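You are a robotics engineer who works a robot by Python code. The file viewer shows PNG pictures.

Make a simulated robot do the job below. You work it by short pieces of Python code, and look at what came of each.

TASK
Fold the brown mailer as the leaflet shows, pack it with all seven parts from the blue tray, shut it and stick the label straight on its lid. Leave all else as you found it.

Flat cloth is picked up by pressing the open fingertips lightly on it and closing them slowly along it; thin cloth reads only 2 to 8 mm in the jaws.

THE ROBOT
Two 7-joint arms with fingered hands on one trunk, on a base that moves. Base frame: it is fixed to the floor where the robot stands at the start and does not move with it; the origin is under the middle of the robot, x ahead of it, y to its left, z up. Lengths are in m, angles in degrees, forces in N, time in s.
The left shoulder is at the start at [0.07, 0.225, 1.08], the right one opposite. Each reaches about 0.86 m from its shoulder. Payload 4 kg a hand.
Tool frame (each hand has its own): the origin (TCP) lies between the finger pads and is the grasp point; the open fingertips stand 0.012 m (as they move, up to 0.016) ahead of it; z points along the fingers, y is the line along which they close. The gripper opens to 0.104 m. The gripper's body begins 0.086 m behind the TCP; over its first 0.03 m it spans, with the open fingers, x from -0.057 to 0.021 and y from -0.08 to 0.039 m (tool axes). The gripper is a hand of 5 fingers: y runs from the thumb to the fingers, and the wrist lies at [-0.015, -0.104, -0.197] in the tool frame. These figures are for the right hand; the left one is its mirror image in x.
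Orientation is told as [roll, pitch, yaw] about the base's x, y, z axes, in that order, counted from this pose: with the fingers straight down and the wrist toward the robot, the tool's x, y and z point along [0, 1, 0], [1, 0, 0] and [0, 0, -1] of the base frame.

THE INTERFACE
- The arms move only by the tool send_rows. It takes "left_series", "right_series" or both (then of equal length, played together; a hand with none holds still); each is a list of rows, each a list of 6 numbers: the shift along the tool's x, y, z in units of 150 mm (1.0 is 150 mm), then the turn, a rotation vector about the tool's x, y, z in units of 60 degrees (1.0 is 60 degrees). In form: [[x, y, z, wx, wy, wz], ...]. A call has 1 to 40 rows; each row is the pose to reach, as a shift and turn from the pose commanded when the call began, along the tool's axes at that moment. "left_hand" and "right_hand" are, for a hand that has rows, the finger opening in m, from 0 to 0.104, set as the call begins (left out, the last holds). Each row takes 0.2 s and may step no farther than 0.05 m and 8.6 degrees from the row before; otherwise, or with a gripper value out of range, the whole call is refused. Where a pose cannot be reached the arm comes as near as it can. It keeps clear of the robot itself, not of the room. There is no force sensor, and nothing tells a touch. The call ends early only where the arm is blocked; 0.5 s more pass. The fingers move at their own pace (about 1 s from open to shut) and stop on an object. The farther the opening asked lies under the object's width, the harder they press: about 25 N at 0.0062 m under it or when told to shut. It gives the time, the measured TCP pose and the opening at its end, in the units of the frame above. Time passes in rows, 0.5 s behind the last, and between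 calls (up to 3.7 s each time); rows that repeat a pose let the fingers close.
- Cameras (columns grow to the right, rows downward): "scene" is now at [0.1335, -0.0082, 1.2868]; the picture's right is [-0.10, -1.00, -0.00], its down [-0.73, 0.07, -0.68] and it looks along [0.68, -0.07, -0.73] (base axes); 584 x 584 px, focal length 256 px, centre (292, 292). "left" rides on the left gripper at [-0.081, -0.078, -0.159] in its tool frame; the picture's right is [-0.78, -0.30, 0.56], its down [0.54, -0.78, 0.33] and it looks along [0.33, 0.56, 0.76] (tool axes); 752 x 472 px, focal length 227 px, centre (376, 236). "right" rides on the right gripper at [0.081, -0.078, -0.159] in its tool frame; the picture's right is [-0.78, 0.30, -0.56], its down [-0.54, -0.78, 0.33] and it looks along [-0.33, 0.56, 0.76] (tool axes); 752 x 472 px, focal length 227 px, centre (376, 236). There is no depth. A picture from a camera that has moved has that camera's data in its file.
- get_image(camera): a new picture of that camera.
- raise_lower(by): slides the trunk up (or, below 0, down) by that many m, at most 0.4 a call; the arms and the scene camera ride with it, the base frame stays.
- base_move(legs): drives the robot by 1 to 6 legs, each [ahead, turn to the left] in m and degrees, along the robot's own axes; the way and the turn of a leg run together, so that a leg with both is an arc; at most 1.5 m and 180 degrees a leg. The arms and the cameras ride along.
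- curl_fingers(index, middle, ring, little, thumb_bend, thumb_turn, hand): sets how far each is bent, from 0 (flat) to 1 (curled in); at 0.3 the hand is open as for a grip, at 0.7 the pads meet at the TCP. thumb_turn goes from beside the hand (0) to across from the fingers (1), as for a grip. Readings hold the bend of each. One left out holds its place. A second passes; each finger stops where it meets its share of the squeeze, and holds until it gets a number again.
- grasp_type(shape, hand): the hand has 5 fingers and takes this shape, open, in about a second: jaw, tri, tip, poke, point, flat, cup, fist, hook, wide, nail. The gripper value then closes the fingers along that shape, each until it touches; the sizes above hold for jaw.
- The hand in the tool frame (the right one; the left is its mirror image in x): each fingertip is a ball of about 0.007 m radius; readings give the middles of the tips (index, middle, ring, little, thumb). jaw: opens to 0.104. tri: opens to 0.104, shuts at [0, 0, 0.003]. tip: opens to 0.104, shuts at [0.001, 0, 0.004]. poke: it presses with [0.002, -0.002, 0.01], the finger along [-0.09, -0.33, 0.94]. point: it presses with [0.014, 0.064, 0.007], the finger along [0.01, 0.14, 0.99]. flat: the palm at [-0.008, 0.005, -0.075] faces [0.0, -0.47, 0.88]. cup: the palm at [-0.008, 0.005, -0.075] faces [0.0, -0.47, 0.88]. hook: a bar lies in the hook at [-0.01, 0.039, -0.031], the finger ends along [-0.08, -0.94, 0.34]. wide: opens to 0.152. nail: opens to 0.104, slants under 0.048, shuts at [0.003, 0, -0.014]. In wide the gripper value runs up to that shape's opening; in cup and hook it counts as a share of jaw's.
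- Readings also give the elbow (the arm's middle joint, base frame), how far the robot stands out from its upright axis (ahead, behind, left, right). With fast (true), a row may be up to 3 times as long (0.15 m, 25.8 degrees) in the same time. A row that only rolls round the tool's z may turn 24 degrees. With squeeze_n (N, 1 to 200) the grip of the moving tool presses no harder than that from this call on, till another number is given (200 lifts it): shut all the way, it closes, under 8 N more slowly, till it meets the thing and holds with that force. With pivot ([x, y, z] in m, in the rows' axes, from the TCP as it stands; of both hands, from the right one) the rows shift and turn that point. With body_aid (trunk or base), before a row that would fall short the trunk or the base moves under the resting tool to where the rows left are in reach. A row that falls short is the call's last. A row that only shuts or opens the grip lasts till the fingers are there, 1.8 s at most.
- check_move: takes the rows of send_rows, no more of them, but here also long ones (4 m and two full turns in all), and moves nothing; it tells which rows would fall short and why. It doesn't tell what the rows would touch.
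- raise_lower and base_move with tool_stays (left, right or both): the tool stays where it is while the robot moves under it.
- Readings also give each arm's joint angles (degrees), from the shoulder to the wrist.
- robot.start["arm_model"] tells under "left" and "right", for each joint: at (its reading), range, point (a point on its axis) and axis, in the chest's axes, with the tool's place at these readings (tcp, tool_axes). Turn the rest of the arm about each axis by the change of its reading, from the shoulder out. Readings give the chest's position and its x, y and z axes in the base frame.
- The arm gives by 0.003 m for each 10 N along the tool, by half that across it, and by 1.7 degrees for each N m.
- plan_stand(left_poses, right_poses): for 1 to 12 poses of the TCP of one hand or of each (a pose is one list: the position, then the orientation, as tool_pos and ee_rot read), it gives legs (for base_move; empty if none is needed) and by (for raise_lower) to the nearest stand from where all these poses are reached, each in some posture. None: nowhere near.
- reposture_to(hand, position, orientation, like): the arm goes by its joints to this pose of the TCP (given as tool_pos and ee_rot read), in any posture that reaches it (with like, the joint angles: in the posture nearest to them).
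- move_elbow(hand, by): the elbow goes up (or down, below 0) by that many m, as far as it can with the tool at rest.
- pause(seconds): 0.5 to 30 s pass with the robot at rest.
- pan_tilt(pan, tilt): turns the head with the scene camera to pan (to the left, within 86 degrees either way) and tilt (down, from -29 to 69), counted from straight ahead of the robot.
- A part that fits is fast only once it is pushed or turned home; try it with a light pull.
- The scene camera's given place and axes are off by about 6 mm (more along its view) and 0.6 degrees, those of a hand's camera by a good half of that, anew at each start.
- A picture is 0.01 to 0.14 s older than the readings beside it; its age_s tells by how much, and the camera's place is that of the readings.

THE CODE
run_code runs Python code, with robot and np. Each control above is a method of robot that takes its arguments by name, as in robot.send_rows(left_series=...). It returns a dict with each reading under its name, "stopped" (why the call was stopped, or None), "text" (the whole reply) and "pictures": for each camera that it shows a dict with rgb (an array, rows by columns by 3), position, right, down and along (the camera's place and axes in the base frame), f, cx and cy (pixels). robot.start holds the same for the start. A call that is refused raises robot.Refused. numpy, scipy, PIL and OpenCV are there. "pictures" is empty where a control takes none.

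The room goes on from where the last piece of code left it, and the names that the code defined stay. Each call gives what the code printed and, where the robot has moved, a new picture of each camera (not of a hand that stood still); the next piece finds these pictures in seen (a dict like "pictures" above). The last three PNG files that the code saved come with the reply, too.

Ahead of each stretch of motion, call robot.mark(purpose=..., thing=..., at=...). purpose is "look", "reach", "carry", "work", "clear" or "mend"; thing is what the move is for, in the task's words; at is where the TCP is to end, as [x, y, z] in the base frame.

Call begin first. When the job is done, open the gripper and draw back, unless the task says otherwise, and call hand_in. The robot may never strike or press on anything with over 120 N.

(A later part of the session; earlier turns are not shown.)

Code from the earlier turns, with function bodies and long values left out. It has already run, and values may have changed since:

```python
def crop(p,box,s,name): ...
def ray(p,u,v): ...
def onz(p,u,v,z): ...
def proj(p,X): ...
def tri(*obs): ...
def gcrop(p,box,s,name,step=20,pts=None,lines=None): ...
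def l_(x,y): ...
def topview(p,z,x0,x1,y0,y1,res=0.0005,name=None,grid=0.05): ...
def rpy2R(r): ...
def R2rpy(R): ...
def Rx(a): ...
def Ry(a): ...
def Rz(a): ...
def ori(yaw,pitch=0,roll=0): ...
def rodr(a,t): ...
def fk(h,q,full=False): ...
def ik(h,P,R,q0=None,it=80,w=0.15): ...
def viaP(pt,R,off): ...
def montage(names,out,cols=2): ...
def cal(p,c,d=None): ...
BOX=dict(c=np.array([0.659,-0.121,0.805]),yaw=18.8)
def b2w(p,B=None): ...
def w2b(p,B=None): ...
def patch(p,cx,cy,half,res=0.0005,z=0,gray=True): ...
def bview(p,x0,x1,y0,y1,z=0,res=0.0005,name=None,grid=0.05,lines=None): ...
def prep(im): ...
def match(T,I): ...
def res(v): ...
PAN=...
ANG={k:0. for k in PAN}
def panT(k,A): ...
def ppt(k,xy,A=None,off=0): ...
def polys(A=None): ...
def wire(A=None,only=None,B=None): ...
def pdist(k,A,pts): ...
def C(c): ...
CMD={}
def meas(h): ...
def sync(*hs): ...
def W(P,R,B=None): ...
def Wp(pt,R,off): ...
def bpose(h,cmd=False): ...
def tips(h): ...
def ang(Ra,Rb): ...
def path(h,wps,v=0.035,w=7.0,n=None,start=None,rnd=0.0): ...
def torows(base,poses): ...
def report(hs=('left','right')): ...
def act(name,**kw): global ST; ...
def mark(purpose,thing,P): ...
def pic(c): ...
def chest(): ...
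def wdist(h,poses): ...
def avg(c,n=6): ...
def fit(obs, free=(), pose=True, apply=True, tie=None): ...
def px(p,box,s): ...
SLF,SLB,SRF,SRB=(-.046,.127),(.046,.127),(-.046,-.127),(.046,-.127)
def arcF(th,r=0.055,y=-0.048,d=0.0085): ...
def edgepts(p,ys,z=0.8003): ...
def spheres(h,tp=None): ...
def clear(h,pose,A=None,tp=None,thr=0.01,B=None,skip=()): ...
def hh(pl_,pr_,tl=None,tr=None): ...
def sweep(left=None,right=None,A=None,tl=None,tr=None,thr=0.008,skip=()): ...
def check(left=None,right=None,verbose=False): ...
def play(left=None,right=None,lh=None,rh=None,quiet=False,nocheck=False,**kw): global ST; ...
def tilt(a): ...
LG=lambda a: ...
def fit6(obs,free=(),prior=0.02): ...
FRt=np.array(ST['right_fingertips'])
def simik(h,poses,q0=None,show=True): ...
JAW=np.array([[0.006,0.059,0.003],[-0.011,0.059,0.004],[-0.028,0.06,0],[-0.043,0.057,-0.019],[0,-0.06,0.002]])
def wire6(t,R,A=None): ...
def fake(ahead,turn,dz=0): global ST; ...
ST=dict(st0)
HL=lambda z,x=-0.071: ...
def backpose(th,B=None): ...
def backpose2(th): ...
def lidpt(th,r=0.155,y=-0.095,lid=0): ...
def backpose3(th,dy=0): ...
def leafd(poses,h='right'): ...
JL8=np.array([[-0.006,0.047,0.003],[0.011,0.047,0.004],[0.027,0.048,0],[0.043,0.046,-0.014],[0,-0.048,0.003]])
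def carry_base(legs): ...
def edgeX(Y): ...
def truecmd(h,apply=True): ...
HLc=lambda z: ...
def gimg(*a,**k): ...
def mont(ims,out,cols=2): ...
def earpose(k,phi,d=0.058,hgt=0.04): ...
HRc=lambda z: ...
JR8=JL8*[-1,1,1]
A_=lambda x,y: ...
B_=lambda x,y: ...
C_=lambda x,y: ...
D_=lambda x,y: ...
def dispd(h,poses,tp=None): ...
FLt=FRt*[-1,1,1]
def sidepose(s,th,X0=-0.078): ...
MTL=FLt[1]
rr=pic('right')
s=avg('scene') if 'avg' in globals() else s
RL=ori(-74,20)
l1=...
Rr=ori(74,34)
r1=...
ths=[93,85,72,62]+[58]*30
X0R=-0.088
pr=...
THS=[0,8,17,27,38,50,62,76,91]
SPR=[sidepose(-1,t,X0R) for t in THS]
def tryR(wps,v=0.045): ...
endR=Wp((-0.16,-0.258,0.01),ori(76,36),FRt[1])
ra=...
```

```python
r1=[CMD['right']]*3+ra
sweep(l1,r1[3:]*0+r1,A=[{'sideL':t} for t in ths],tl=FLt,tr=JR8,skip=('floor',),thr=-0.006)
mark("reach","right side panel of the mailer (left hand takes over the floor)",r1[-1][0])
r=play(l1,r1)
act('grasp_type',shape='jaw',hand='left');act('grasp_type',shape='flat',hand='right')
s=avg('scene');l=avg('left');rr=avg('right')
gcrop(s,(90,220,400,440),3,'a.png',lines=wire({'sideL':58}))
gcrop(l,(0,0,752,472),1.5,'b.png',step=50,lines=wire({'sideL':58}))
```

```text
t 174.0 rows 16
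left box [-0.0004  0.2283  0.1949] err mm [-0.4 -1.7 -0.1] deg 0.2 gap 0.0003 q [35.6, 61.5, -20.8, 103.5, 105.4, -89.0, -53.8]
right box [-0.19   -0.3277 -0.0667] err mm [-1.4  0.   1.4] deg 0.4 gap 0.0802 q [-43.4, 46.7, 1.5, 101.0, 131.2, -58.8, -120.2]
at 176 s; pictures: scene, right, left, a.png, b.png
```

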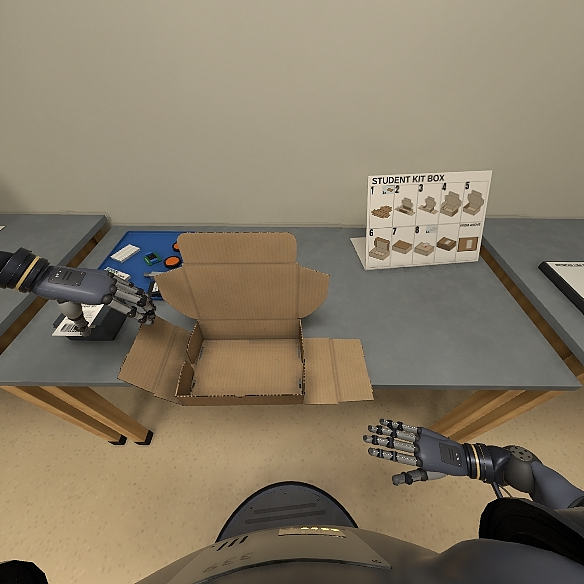

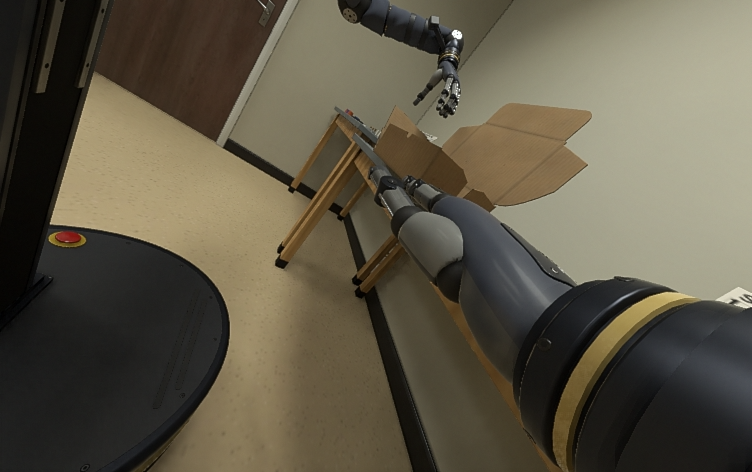

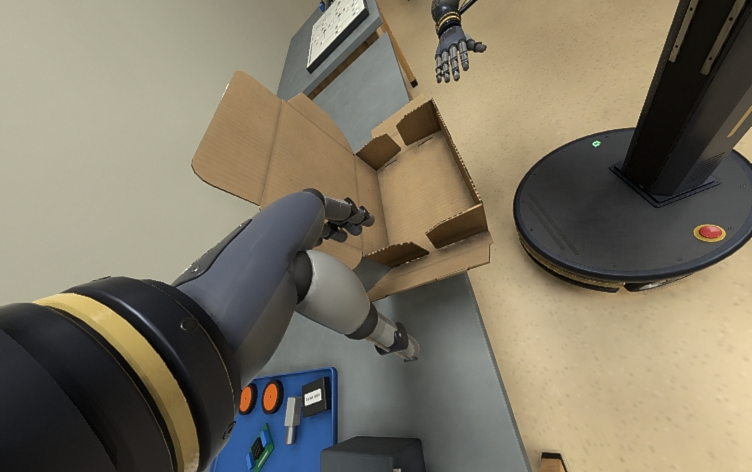

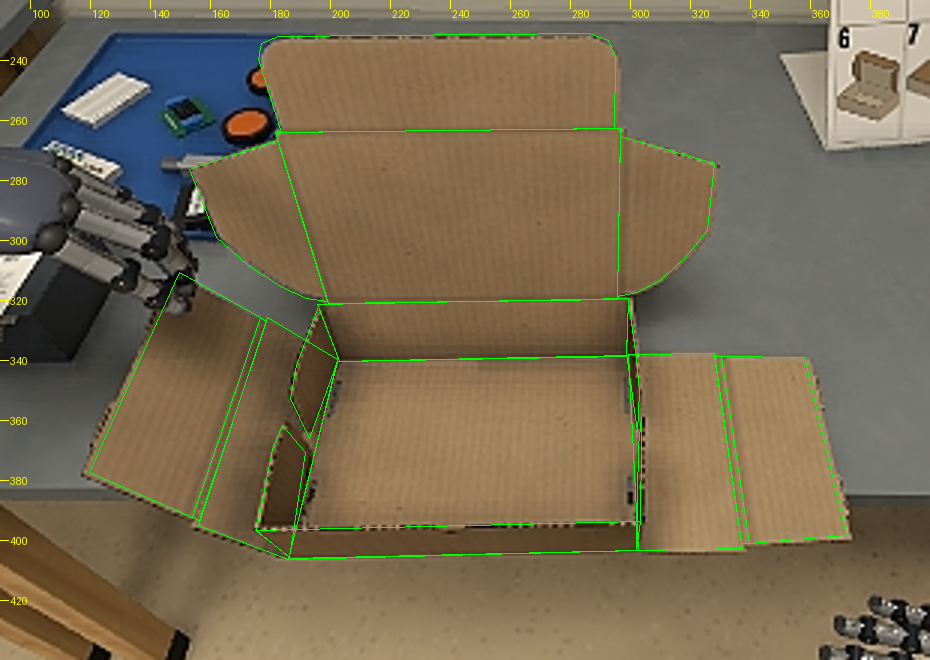

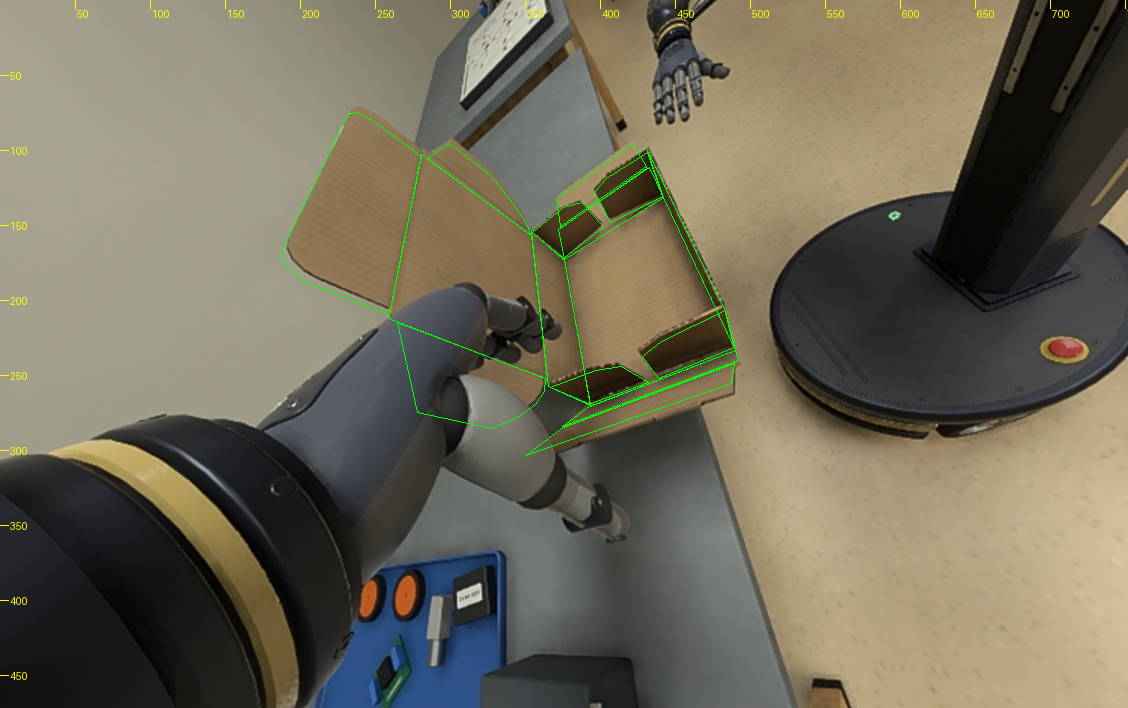

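```python
ANG['sideL']=55
l2=path('left',[W((0.008,0.11,0.17),ori(-80,0)),W((0.01,0.055,0.10),ori(-80,0)),HLc(0.03),HLc(0.006)+(0.012,)],v=0.04,rnd=0.8)
pr=path('right',[Wp((-0.14,-0.254,-0.019),ori(74,39),FRt[1]),Wp((X0R-0.004,-0.245,-0.021),ori(74,40),FRt[1])],n=len(l2),rnd=0.6)
print(len(l2))
sweep(l2,pr,tl=JL8,tr=FRt,skip=('floor',))
SPR=[sidepose(-1,t,X0R-0.001) for t in [0,8,17,27,38,50,62,75,88]]
if check(l2,pr+SPR):
    mark("reach","mailer floor (left hand holds it), right side panel",l2[-1][0])
    play(l2,pr,lh=0.08)
    mark("work","right side wall of the mailer",SPR[-1][0])
    play(right=SPR)
s=avg('scene');l=avg('left');rr=avg('right')
gcrop(s,(90,220,400,440),3,'a.png',lines=wire({'sideR':88}))
gcrop(l,(0,0,752,472),1.5,'b.png',step=50)
```

```text
10
8 L {'table:thumb_tip': 6, 'table:middle_tip': 6, 'table:index_tip': 7} R {} 
9 L {'table:middle_tip': -5, 'table:index_tip': -4, 'table:thumb_tip': -4, 'table:ring_tip': -1, 'table:middle': 3, 'table:index': 4, 'table:thumb': 7, 'table:ring': 7} R {'table:little_tip': 6} 
t 178.4 rows 10
left box [0.0103 0.0491 0.0125] err mm [ 0.3 -0.9  6.5] deg 0.6 gap 0.0794 q [30.3, 38.7, -43.7, 103.7, 73.3, -70.5, -43.8]
right box [-0.1198 -0.3089 -0.1018] err mm [ 1.6 -0.6  2.3] deg 0.3 gap 0.0957 q [-24.3, 40.7, -7.9, 86.3, 130.1, -62.6, -119.7]
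t 180.7 rows 9
right box [-0.0762 -0.2262  0.0191] err mm [0.3 2.8 9. ] deg 2.2 gap 0.0957 q [-7.0, 61.8, -28.4, 122.1, 95.3, -32.4, -59.9]
at 181 s; pictures: scene, right, left, a.png, b.png
```

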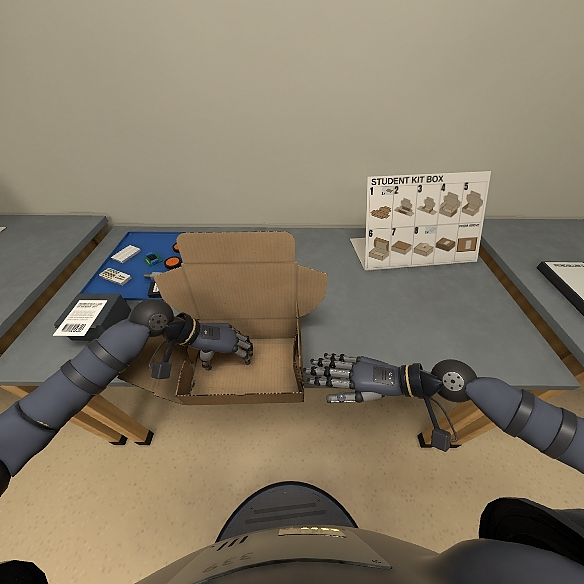

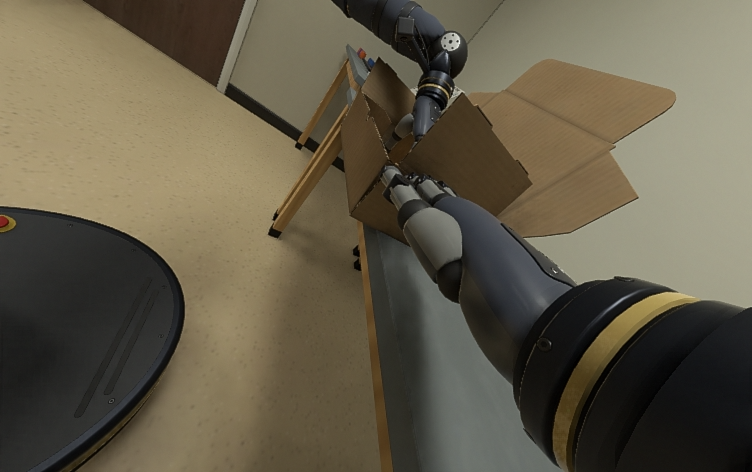

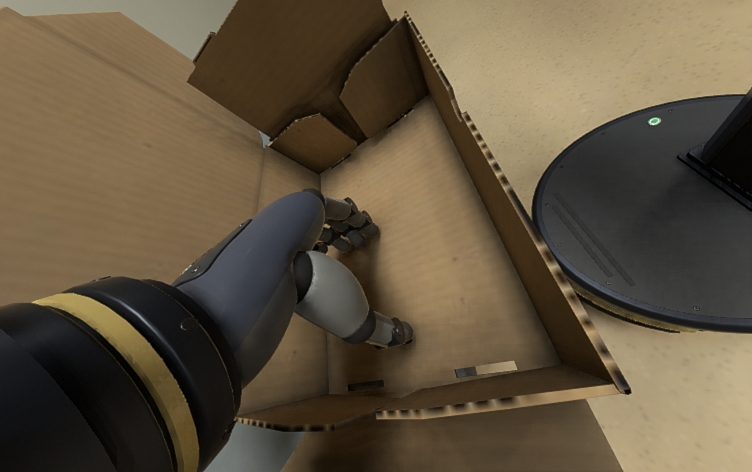

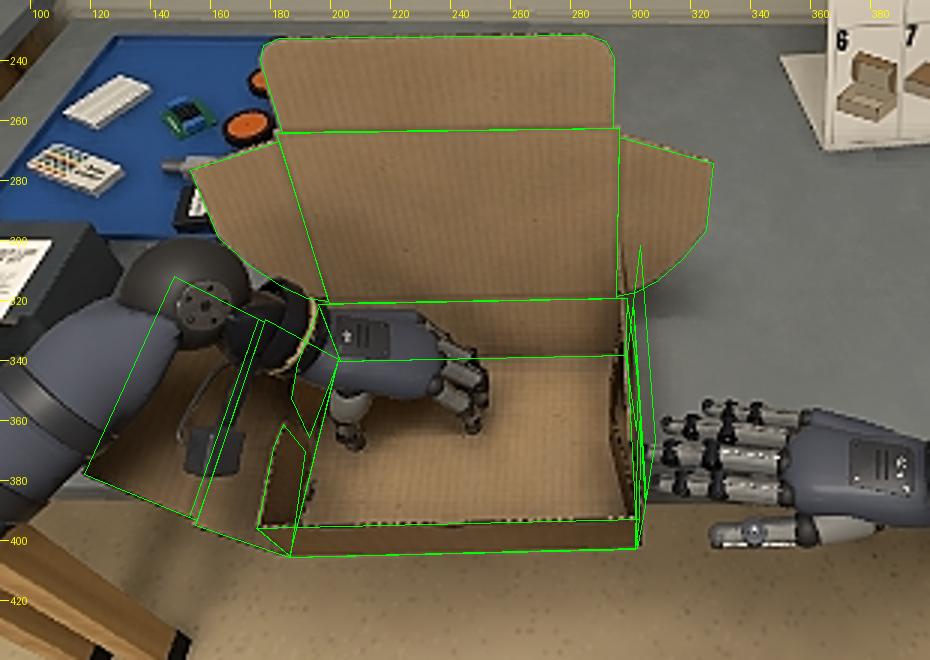

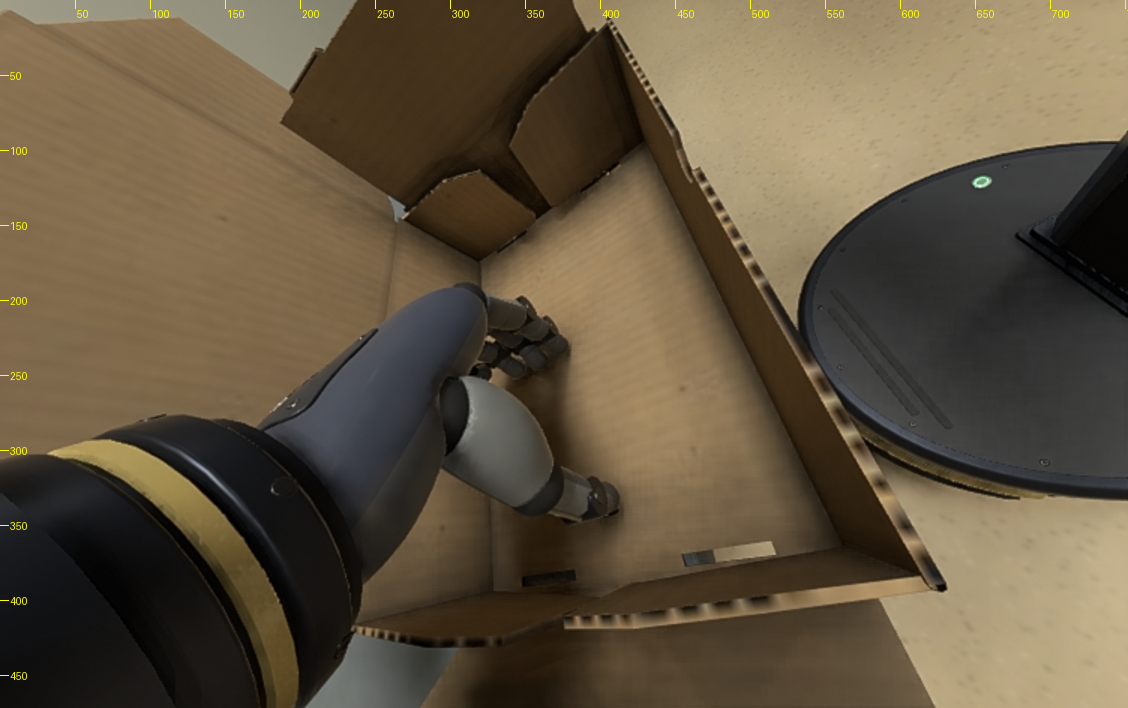

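```python
ANG['sideR']=92
RJ=JAW.copy();RJ[4]=[0,-0.008,0.003]   # fingers open, thumb at the TCP
def mir(T,s): return T*np.array([-s,1,1])
def rollA(s,side,phi):
    n='L' if s>0 else 'R';return {'side'+n:side,'strip'+n:phi/2,'inner'+n:phi/2}
def rollpose(s,side,phi,r,pitch,X=0.003):
    n='L' if s>0 else 'R'
    p=ppt('inner'+n,(X,s*(0.217+r)),rollA(s,side,phi),-0.0082)
    return Wp(p,ori(-s*90,pitch),mir(RJ,s)[1])
def thumbpose(s,Y,z,pitch,X=-0.008):
    return Wp((X,s*Y,z),ori(-s*90,pitch),mir(RJ,s)[4])
SEQ=[(68,5,0.05,40),(80,14,0.058,45),(89,24,0.064,44),(91,41,0.063,38),(91,58,0.060,31),(90,75,0.056,25),(89,92,0.051,20)]
pre=Wp((-0.015,-0.178,0.128),ori(86,22),FRt[1])
print(w2b(pre[0]),clear('right',pre,{'sideR':73},FRt),clear('right',pre,{'sideR':60},JAW))
RP=[rollpose(-1,*x) for x in SEQ]
for x,p in zip(SEQ,RP):
    print(x,'tcp',np.round(w2b(p[0]),3),'thumb',np.round(w2b(p[0]+p[1]@RJ[4]),3),'mid',np.round(w2b(p[0]+p[1]@RJ[1]),3),clear('right',p,rollA(-1,*x[:2]),RJ,0.006),hh(CMD['left'],p,JL8,RJ))
DS=[(0.1425,0.056,15),(0.142,0.046,10),(0.1415,0.037,5),(0.141,0.029,0)]
DP=[thumbpose(-1,*x) for x in DS]
for x,p in zip(DS,DP):
    # find phi at first touch
    for phi in range(90,180):
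        c_=clear('right',p,rollA(-1,89,phi),RJ,0.0)
        if not any(k.startswith('inner') for k in c_) and phi>95:break
    print(x,'tcp',np.round(w2b(p[0]),3),'mid',np.round(w2b(p[0]+p[1]@RJ[1]),3),'phi',phi,clear('right',p,rollA(-1,89,phi),RJ,0.005),hh(CMD['left'],p,JL8,RJ))
pp=path('right',[pre],v=0.02)
_=simik('right',pp+RP+DP)
```

```text
[-0.0321 -0.2682  0.0702] {'innerR:middle_tip': -1, 'innerR:middle': 6, 'innerR:index_tip': 8, 'innerR:ring_tip': 9} {'innerR:middle': 8}
(68, 5, 0.05, 40) tcp [-0.008 -0.234  0.091] thumb [-0.008 -0.238  0.083] mid [ 0.003 -0.186  0.126] {'innerR:index_tip': 0, 'innerR:middle_tip': 0, 'innerR:ring_tip': 1, 'innerR:middle': 2, 'innerR:ring': 4, 'innerR:index': 6} (184, 'middle', 'middle_tip')
(80, 14, 0.058, 45) tcp [-0.008 -0.195  0.105] thumb [-0.008 -0.198  0.097] mid [ 0.003 -0.15   0.143] {'innerR:middle_tip': 0, 'innerR:index_tip': 1, 'innerR:ring_tip': 2, 'innerR:middle': 5} (161, 'middle', 'middle_tip')
(89, 24, 0.064, 44) tcp [-0.008 -0.16   0.11 ] thumb [-0.008 -0.164  0.102] mid [ 0.003 -0.115  0.148] {'innerR:middle_tip': 0, 'innerR:index_tip': 1, 'innerR:ring_tip': 3} (131, 'palm', 'middle_tip')
(91, 41, 0.063, 38) tcp [-0.008 -0.141  0.105] thumb [-0.008 -0.146  0.098] mid [ 0.003 -0.092  0.138] {'innerR:middle_tip': 0, 'innerR:index_tip': 1, 'innerR:ring_tip': 4} (106, 'palm', 'middle_tip')
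(91, 58, 0.06, 31) tcp [-0.008 -0.133  0.096] thumb [-0.008 -0.138  0.09 ] mid [ 0.003 -0.08   0.123] {'innerR:middle_tip': 0, 'innerR:index_tip': 1, 'sideR:thumb_tip': 3, 'stripR:thumb_tip': 3, 'innerR:thumb_tip': 3, 'innerR:ring_tip': 4} (89, 'palm', 'middle_tip')
(90, 75, 0.056, 25) tcp [-0.008 -0.132  0.086] thumb [-0.008 -0.138  0.08 ] mid [ 0.003 -0.076  0.107] {'sideR:thumb_tip': -3, 'stripR:thumb_tip': -3, 'innerR:middle_tip': 0, 'innerR:index_tip': 1, 'innerR:thumb_tip': 2, 'earFR:thumb_tip': 4, 'innerR:ring_tip': 4} (81, 'palm', 'middle_tip')
(89, 92, 0.051, 20) tcp [-0.008 -0.135  0.075] thumb [-0.008 -0.141  0.07 ] mid [ 0.003 -0.078  0.092] {'earFR:thumb_tip': -2, 'sideR:thumb_tip': -1, 'innerR:middle_tip': 0, 'innerR:index_tip': 1, 'stripR:thumb_tip': 4, 'innerR:ring_tip': 4} (74, 'middle', 'ring_tip')
(0.1425, 0.056, 15) tcp [-0.008 -0.136  0.061] mid [ 0.003 -0.078  0.072] phi 113 {'earFR:thumb_tip': -1, 'innerR:middle_tip': 0, 'sideR:thumb_tip': 1, 'innerR:index_tip': 1, 'innerR:ring_tip': 4} (64, 'middle', 'ring_tip')
(0.142, 0.046, 10) tcp [-0.008 -0.135  0.05 ] mid [ 0.003 -0.076  0.057] phi 126 {'earFR:thumb_tip': -2, 'sideR:thumb_tip': 0, 'innerR:middle_tip': 0, 'innerR:index_tip': 1, 'innerR:ring_tip': 4, 'innerR:index': 4} (57, 'middle', 'ring_tip')
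(0.1415, 0.037, 5) tcp [-0.008 -0.134  0.041] mid [ 0.003 -0.075  0.042] phi 136 {'earFR:thumb_tip': -3, 'sideR:thumb_tip': 0, 'innerR:index_tip': 1, 'innerR:middle_tip': 1, 'earFR:thumb': 4, 'innerR:ring_tip': 4, 'innerR:index': 4} (54, 'middle', 'ring_tip')
(0.141, 0.029, 0) tcp [-0.008 -0.133  0.032] mid [ 0.003 -0.074  0.028] phi 143 {'earFR:thumb_tip': -3, 'sideR:thumb_tip': 0, 'innerR:index_tip': 1, 'innerR:middle_tip': 1, 'earFR:thumb': 2, 'innerR:ring_tip': 4, 'innerR:index': 4} (53, 'middle', 'ring')
[ -4.  62. -28. 120.  97. -37. -60.] err 0 margin 24 elbow [-0.32 -0.6   0.23]
[ -2.  62. -26. 119. 102. -42. -63.] err 0 margin 25 elbow [-0.32 -0.6   0.24]
[ -0.  62. -24. 117. 105. -47. -66.] err 0 margin 27 elbow [-0.31 -0.6   0.24]
[  2.  61. -22. 115. 108. -52. -68.] err 0 margin 29 elbow [-0.3  -0.6   0.23]
[  4.  60. -21. 113. 110. -58. -69.] err 0 margin 31 elbow [-0.3  -0.6   0.23]
[  7.  48. -17. 101. 123. -67. -82.] err 0 margin 41 elbow [-0.28 -0.55  0.18]
[  8.  42. -17. 103. 121. -66. -80.] err 0 margin 41 elbow [-0.28 -0.53  0.15]
[ 10.  38. -20. 105. 115. -63. -74.] err 0 margin 39 elbow [-0.27 -0.51  0.14]
[ 14.  38. -25. 108. 107. -61. -67.] err 0 margin 36 elbow [-0.25 -0.51  0.15]
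[ 18.  39. -29. 110.  98. -60. -59.] err 0 margin 34 elbow [-0.24 -0.51  0.15]
[ 21.  39. -33. 111.  92. -61. -53.] err 0 margin 33 elbow [-0.22 -0.51  0.16]
[ 24.  40. -36. 111.  88. -62. -49.] err 0 margin 33 elbow [-0.21 -0.51  0.17]
[ 26.  39. -40. 111.  83. -64. -46.] err 0 margin 33 elbow [-0.21 -0.51  0.17]
[ 29.  39. -43. 111.  78. -66. -42.] err 0 margin 33 elbow [-0.19 -0.5   0.17]
[ 31.  38. -47. 110.  74. -68. -38.] err 0 margin 34 elbow [-0.18 -0.5   0.18]
[ 34.  36. -51. 110.  70. -70. -34.] err 0 margin 34 elbow [-0.17 -0.49  0.18]
at 181 s; pictures: none, as the robot has not moved
```

```python
SEQ=[(68,5,0.05,40),(80,14,0.058,45),(89,24,0.063,44),(91,41,0.061,39),(91,58,0.055,33),(90,75,0.050,27),(89,92,0.048,21)]
RP=[rollpose(-1,*x) for x in SEQ]
print([np.round(w2b(p[0]+p[1]@RJ[4]),3) for p in RP[-4:]])
mark("reach","right inner panel of the mailer",pre[0])
play(right=path('right',[pre],v=0.022))
act('grasp_type',shape='jaw',hand='right')
act('curl_fingers',thumb_bend=0.7,hand='right')
print(ST['time_s'],ST['right_bend'],ST['right_fingertips'])
s=avg('scene');l=avg('left')
gcrop(s,(200,220,450,440),3.5,'a.png',lines=wire({'sideR':60}))
```

```text
[array([-0.008, -0.146,  0.095]), array([-0.008, -0.141,  0.085]), array([-0.008, -0.142,  0.076]), array([-0.008, -0.144,  0.069])]
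t 182.7 rows 4
right box [-0.0338 -0.2667  0.071 ] err mm [-1.7  1.5  0.8] deg 0.3 gap 0.0957 q [5.3, 62.4, -23.0, 113.2, 112.5, -55.3, -70.9]
184.9 [0.32, 0.3, 0.3, 0.31, 0.72, 0.98] [[0.0056, 0.058, 0.0027], [-0.0107, 0.0585, 0.004], [-0.0267, 0.0598, 0.0], [-0.0433, 0.0574, -0.02], [0.0058, -0.0093, 0.0028]]
at 185 s; pictures: scene, right, a.png
```

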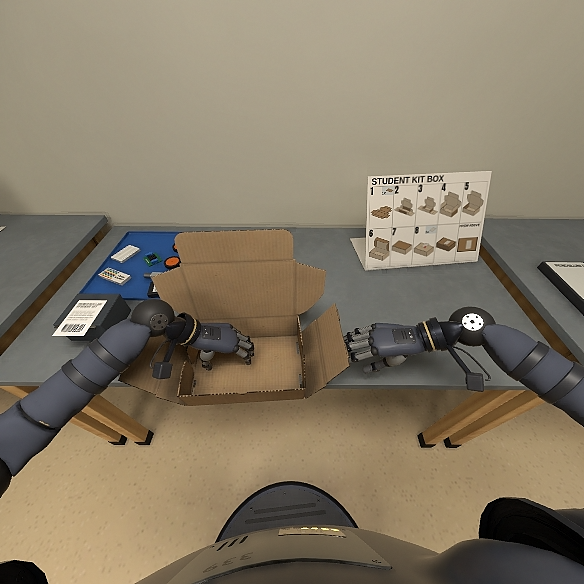

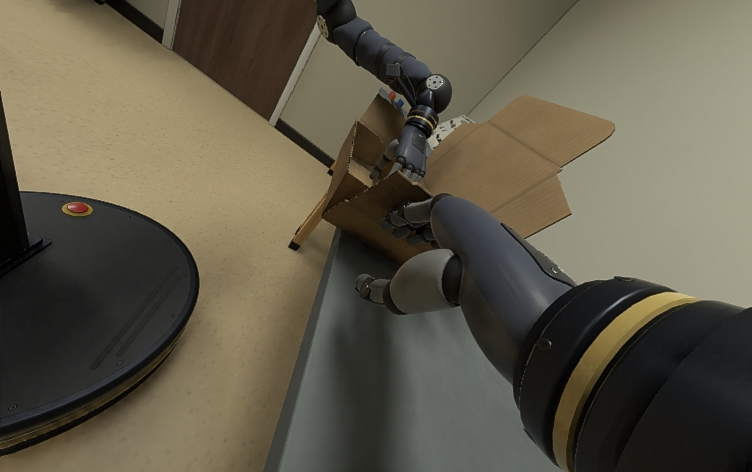

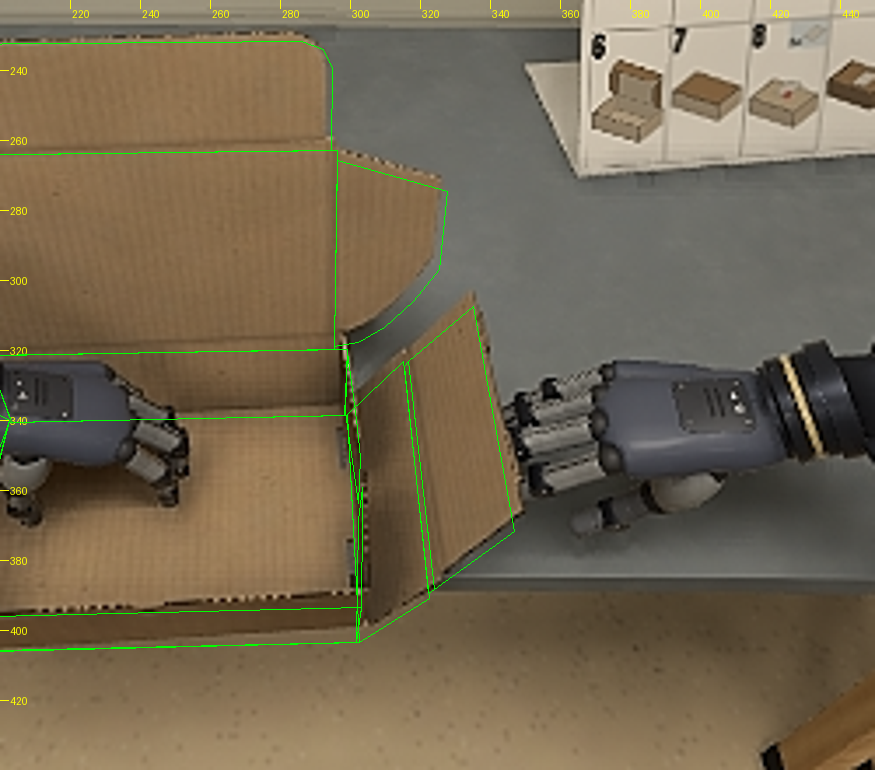

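```python
print(SLF,SLB,SRF,SRB)
gcrop(s,(160,300,360,420),6,'a.png',step=10,lines=wire({'sideR':60}))
gcrop(l,(150,0,650,440),2.2,'b.png',step=50,lines=wire({'sideR':60}))
print({k:PAN[k][3] for k in ['floor','front','back','lid','tuck','dustL']})
```

```text
(-0.046, 0.127) (0.046, 0.127) (-0.046, -0.127) (0.046, -0.127)
{'floor': [(-0.0865, -0.132), (0.0865, -0.132), (0.0865, 0.132), (-0.0865, 0.132)], 'front': [(-0.0865, -0.13), (-0.0865, 0.13), (-0.163, 0.13), (-0.163, -0.13)], 'back': [(0.0865, -0.13), (0.165, -0.13), (0.165, 0.13), (0.0865, 0.13)], 'lid': [(0.165, -0.121), (0.334, -0.121), (0.334, 0.121), (0.165, 0.121)], 'tuck': [(0.334, -0.117), (0.39, -0.117), (0.401, -0.112), (0.406, -0.1), (0.406, 0.1), (0.401, 0.112), (0.39, 0.117), (0.334, 0.117)], 'dustL': [(0.168, 0.121), (0.172, 0.138), (0.186, 0.156), (0.21, 0.175), (0.239, 0.191), (0.303, 0.191), (0.327, 0.121)]}
at 185 s; pictures: a.png, b.png
```

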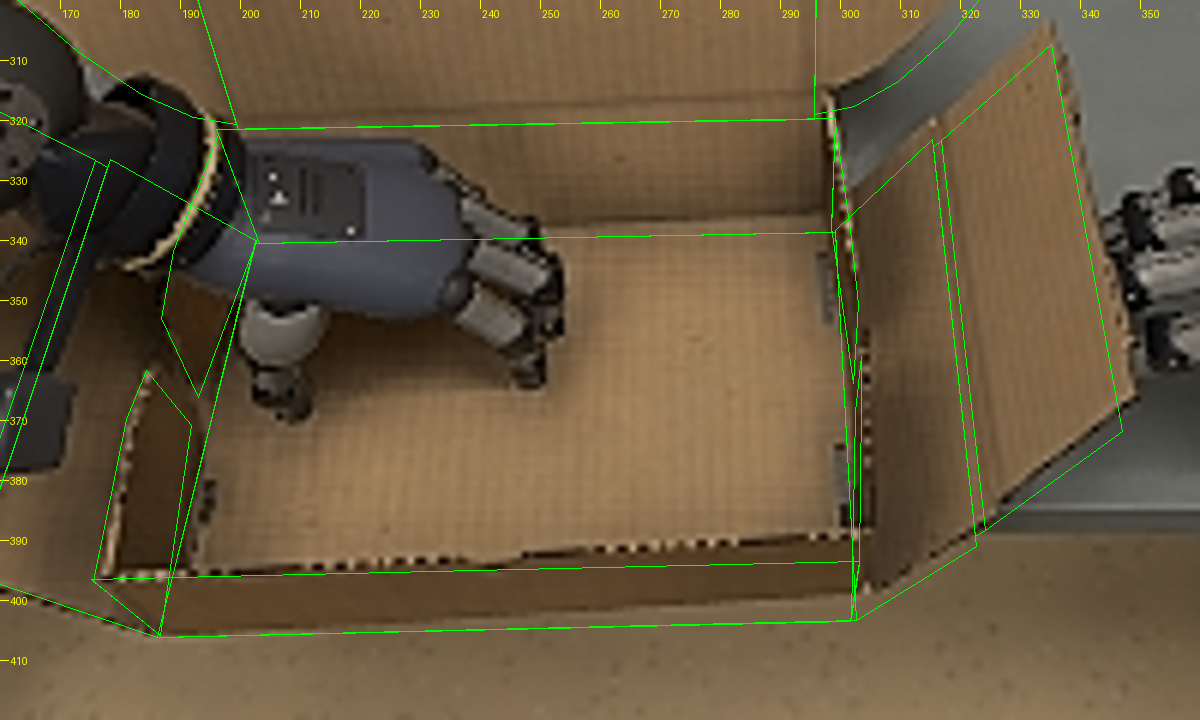

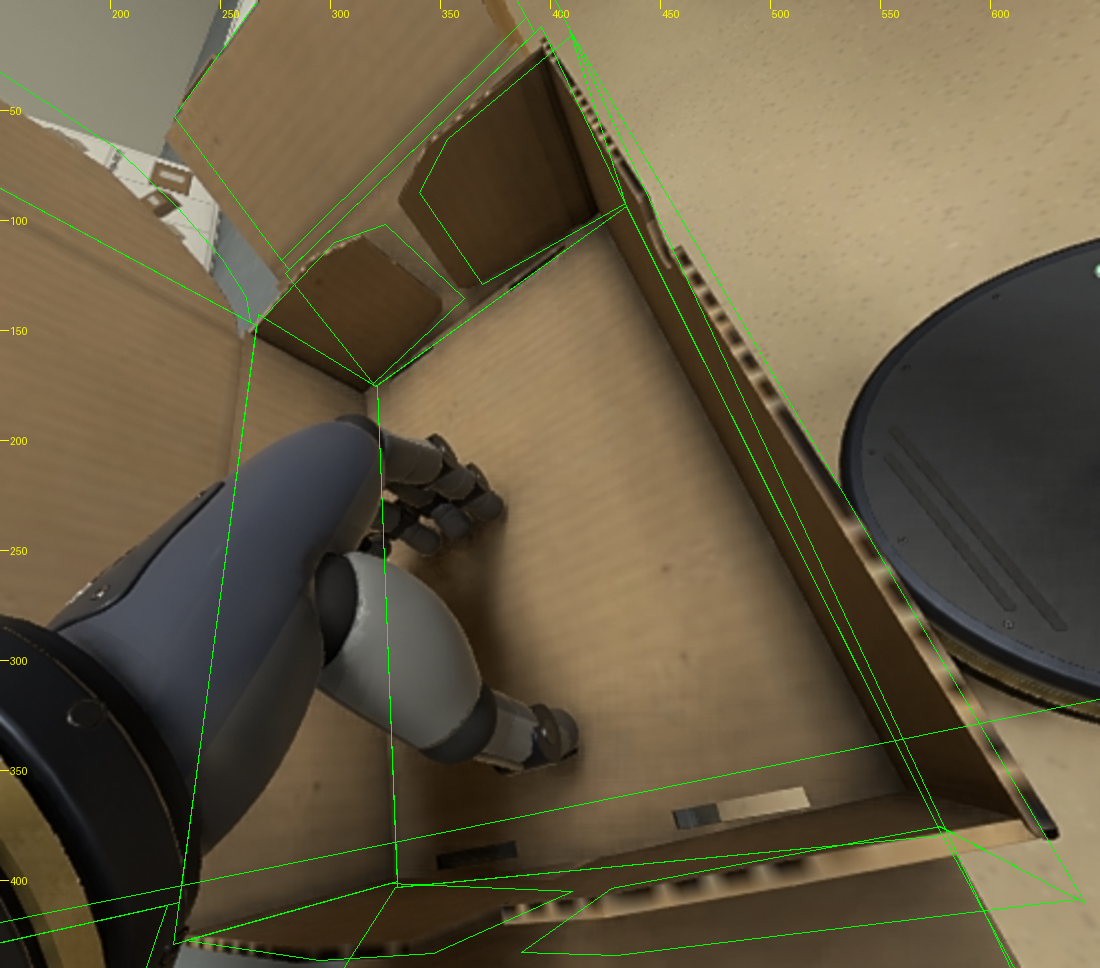

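```python
fs=px(s,(160,300),6);fl=px(l,(150,0),2.2)
obs=[fs(826,288,'floor',SRB),fs(842,484,'floor',SRF),fs(203,515,'floor',SLF),fs(868,535,'front',(-0.163,-0.13)),fs(105,578,'front',(-0.163,0.13)),fs(865,592,'floor',(-0.0865,-0.132)),fs(165,636,'floor',(-0.0865,0.132)),
 fs(826,93,'back',(0.165,-0.13)),fs(1138,397,'innerR',(-0.079,-0.293)),fs(1051,22,'innerR',(0.081,-0.293)),
 fl(741,807,'floor',SLF),fl(476,855,'floor',SLB),fl(538,267,'floor',SRF),fl(415,358,'floor',SRB),fl(1052,833,'front',(-0.163,0.13)),fl(544,42,'front',(-0.163,-0.13)),fl(366,391,'floor',(0.0865,-0.13)),fl(176,118,'innerR',(0.081,-0.293))]
fit(obs,free=('front','back','sideR'),apply=False)
fit(obs[:10],free=('front','back','sideR'),apply=False)
fit(obs[10:],free=('front','sideR'),apply=False)
fit6(obs,free=('front','back','sideR'))
report()
```

```text
c [ 0.5525 -0.1022  0.8003] yaw 13.7 {'front': 83.3, 'back': 81.6, 'sideR': 58.7} res [ 1.   0.9  1.2  1.7  1.1  2.3  1.5  0.6  0.9  0.6  1.   0.5  1.7 -0.2  1.3 -0.1  0.8  0.1  0.9  0.3  0.   1.5  0.9  0.3  1.   0.8 -0.7  2.4 -0.4  0.   1.7
 -0.7  0.5  1.6 -3.9  7.3]
c [ 0.5537 -0.0989  0.8003] yaw 13.7 {'front': 82.9, 'back': 83.3, 'sideR': 57.9} res [-0.2  0.2 -0.1  0.9  0.1  1.6  0.1 -0.  -0.3 -0.  -0.3 -0.3  0.5 -0.9  0.2 -0.  -0.1 -0.5  0.2  0. ]
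c [ 0.5521 -0.1027  0.8003] yaw 13.5 {'front': 83.3, 'sideR': 56.8} res [ 0.1  1.1  0.9 -0.4  1.5  0.3 -0.2  1.9 -0.4 -0.3  2.5 -1.5  0.9  1.  -0.2  6.9]
t [ 0.0046 -0.0034  0.0018] rpy [ 0.  -0.7  1.9] {'front': 84.6, 'back': 82.4, 'sideR': 59.1} res [ 1.   0.5  1.2  1.6  1.   2.3  1.5  0.3  0.9  0.4  1.   0.6  1.6  0.   1.4 -0.1  0.7  0.8  0.8  0.1  0.7  1.4 -0.3  0.8  0.7 -0.2 -1.7  1.3 -0.4  0.1  0.9
 -1.3 -0.8  0.4 -6.3  3.5]
left box [0.0098 0.0502 0.0136] err mm [-0.2  0.2  7.6] deg 1.0 gap 0.0788 q [30.0, 38.7, -43.5, 103.6, 73.4, -70.0, -43.9]
right box [-0.0337 -0.2668  0.071 ] err mm [-1.6  1.4  0.8] deg 0.3 gap 0.0521 q [5.3, 62.5, -23.0, 113.2, 112.5, -55.3, -70.8]
at 185 s; pictures: none, as the robot has not moved
```

```python
BOX['c']=np.array([0.5528,-0.1012,0.8003]);BOX['yaw']=13.65
ANG.update(front=83.3,back=82.8,sideR=58)
RJ=np.array(ST['right_fingertips'])
RP=[rollpose(-1,*x,X=0.006) for x in SEQ]
p1=path('right',[RP[0]],v=0.022,w=7.5)+RP[1:]
print([np.round(w2b(p[0]+p[1]@RJ[4]),3) for p in RP[-4:]],len(p1))
st=[CMD['right']]+p1
print([(round(np.linalg.norm(a[0]-b[0]),3),round(ang(a[1],b[1]),1)) for a,b in zip(st,st[1:])])
p1=path('right',RP,v=0.02,w=6)
print(len(p1))
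mark("work","right inner panel of the mailer",p1[-1][0])
play(right=p1)
s=avg('scene');l=avg('left');rr=avg('right')
gcrop(s,(160,280,400,420),5,'a.png',step=10,lines=wire(rollA(-1,89,92)))
gcrop(l,(150,0,550,300),3,'b.png',step=50)
gcrop(rr,(200,60,600,360),3,'c.png',step=50,lines=wire(rollA(-1,89,92),only=('sideR','innerR','front')))
```

```text
[array([-0.01 , -0.147,  0.095]), array([-0.01 , -0.142,  0.085]), array([-0.01 , -0.143,  0.076]), array([-0.01 , -0.145,  0.069])] 9
[(np.float64(0.019), np.float64(6.3)), (np.float64(0.019), np.float64(6.3)), (np.float64(0.019), np.float64(6.3)), (np.float64(0.041), np.float64(5.0)), (np.float64(0.035), np.float64(1.0)), (np.float64(0.02), np.float64(5.0)), (np.float64(0.012), np.float64(6.0)), (np.float64(0.009), np.float64(6.0)), (np.float64(0.008), np.float64(6.0))]
11
t 187.5 rows 11
right box [-0.0061 -0.1377  0.0746] err mm [-1.4 -0.6 -0. ] deg 0.2 gap 0.0524 q [29.8, 43.7, -43.4, 107.6, 95.8, -58.0, -54.6]
at 188 s; pictures: scene, right, a.png, b.png, c.png
```

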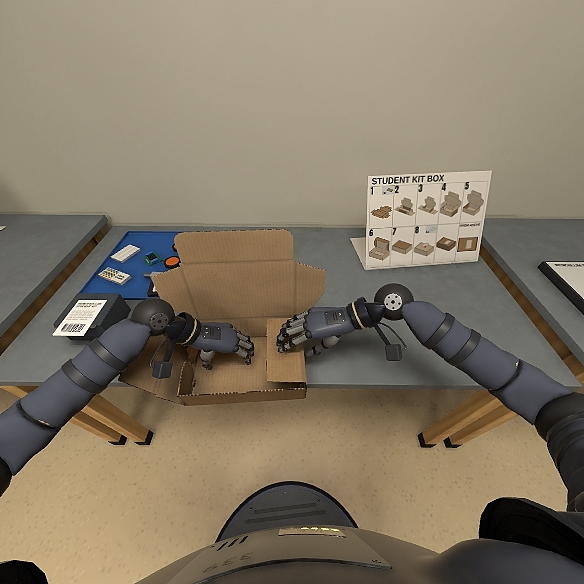

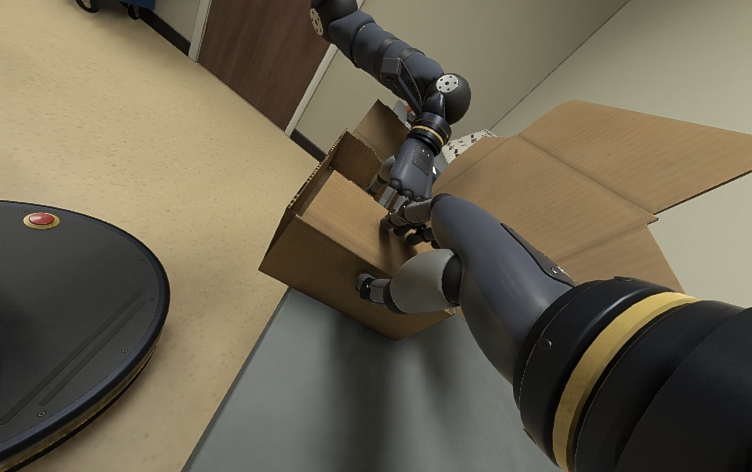

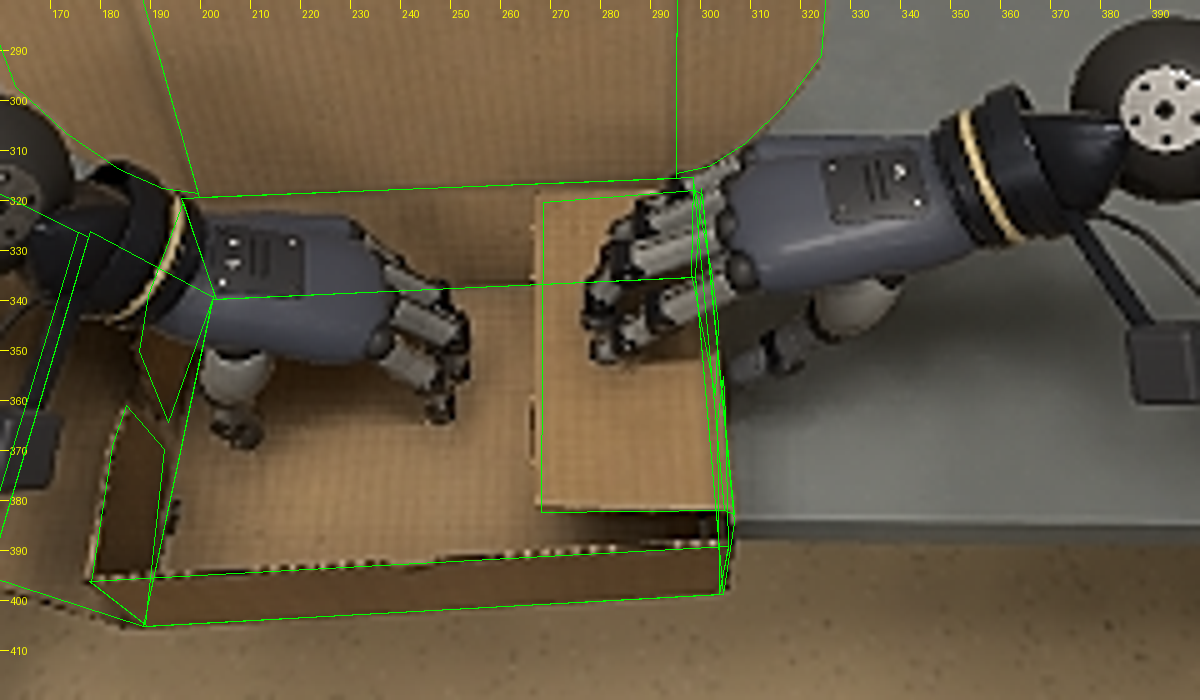

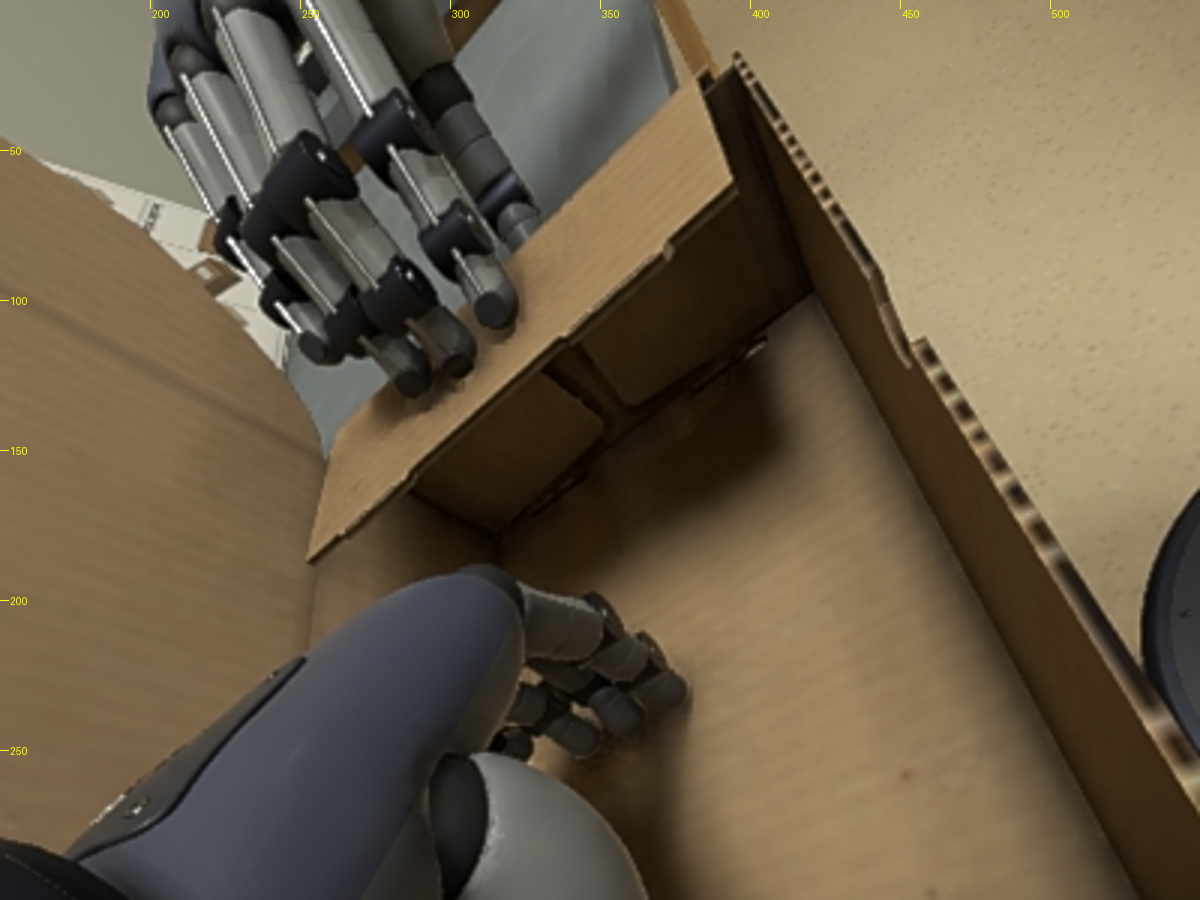

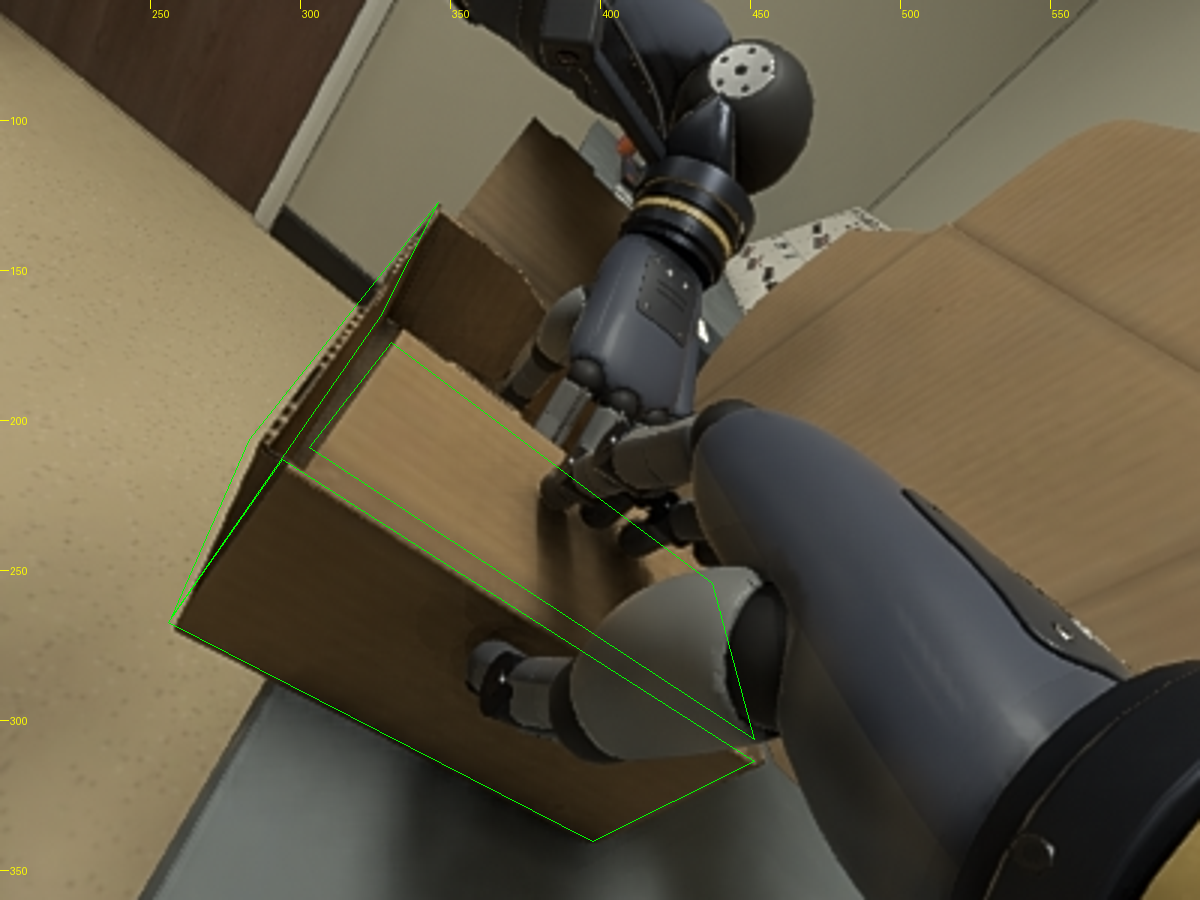

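```python
DS=[(0.143,0.058,16),(0.1425,0.048,11),(0.142,0.038,5.5),(0.1415,0.029,0)]
DP=[thumbpose(-1,*x,X=-0.0105) for x in DS]
mark("work","right inner panel of the mailer",DP[-1][0])
play(right=path('right',DP,n=5))
print(ST['right_fingertips'])
s=avg('scene');l=avg('left');rr=avg('right')
gcrop(s,(160,280,400,420),5,'a.png',step=10,lines=wire(rollA(-1,89,143)))
gcrop(l,(150,0,550,300),3,'b.png',step=50)
gcrop(rr,(200,60,600,360),3,'c.png',step=50,lines=wire(rollA(-1,89,143),only=('sideR','innerR','front')))
```

```text
t 189.0 rows 5
right box [-0.0035 -0.1323  0.0303] err mm [ 1.2 -0.1 -1.5] deg 0.2 gap 0.0504 q [39.2, 37.7, -55.5, 106.9, 73.9, -67.9, -36.1]
[[0.0063, 0.0569, 0.0032], [-0.0109, 0.0608, 0.0032], [-0.0267, 0.0598, 0.0], [-0.0433, 0.0574, -0.02], [0.0058, -0.0093, 0.0028]]
at 189 s; pictures: scene, right, a.png, b.png, c.png
```

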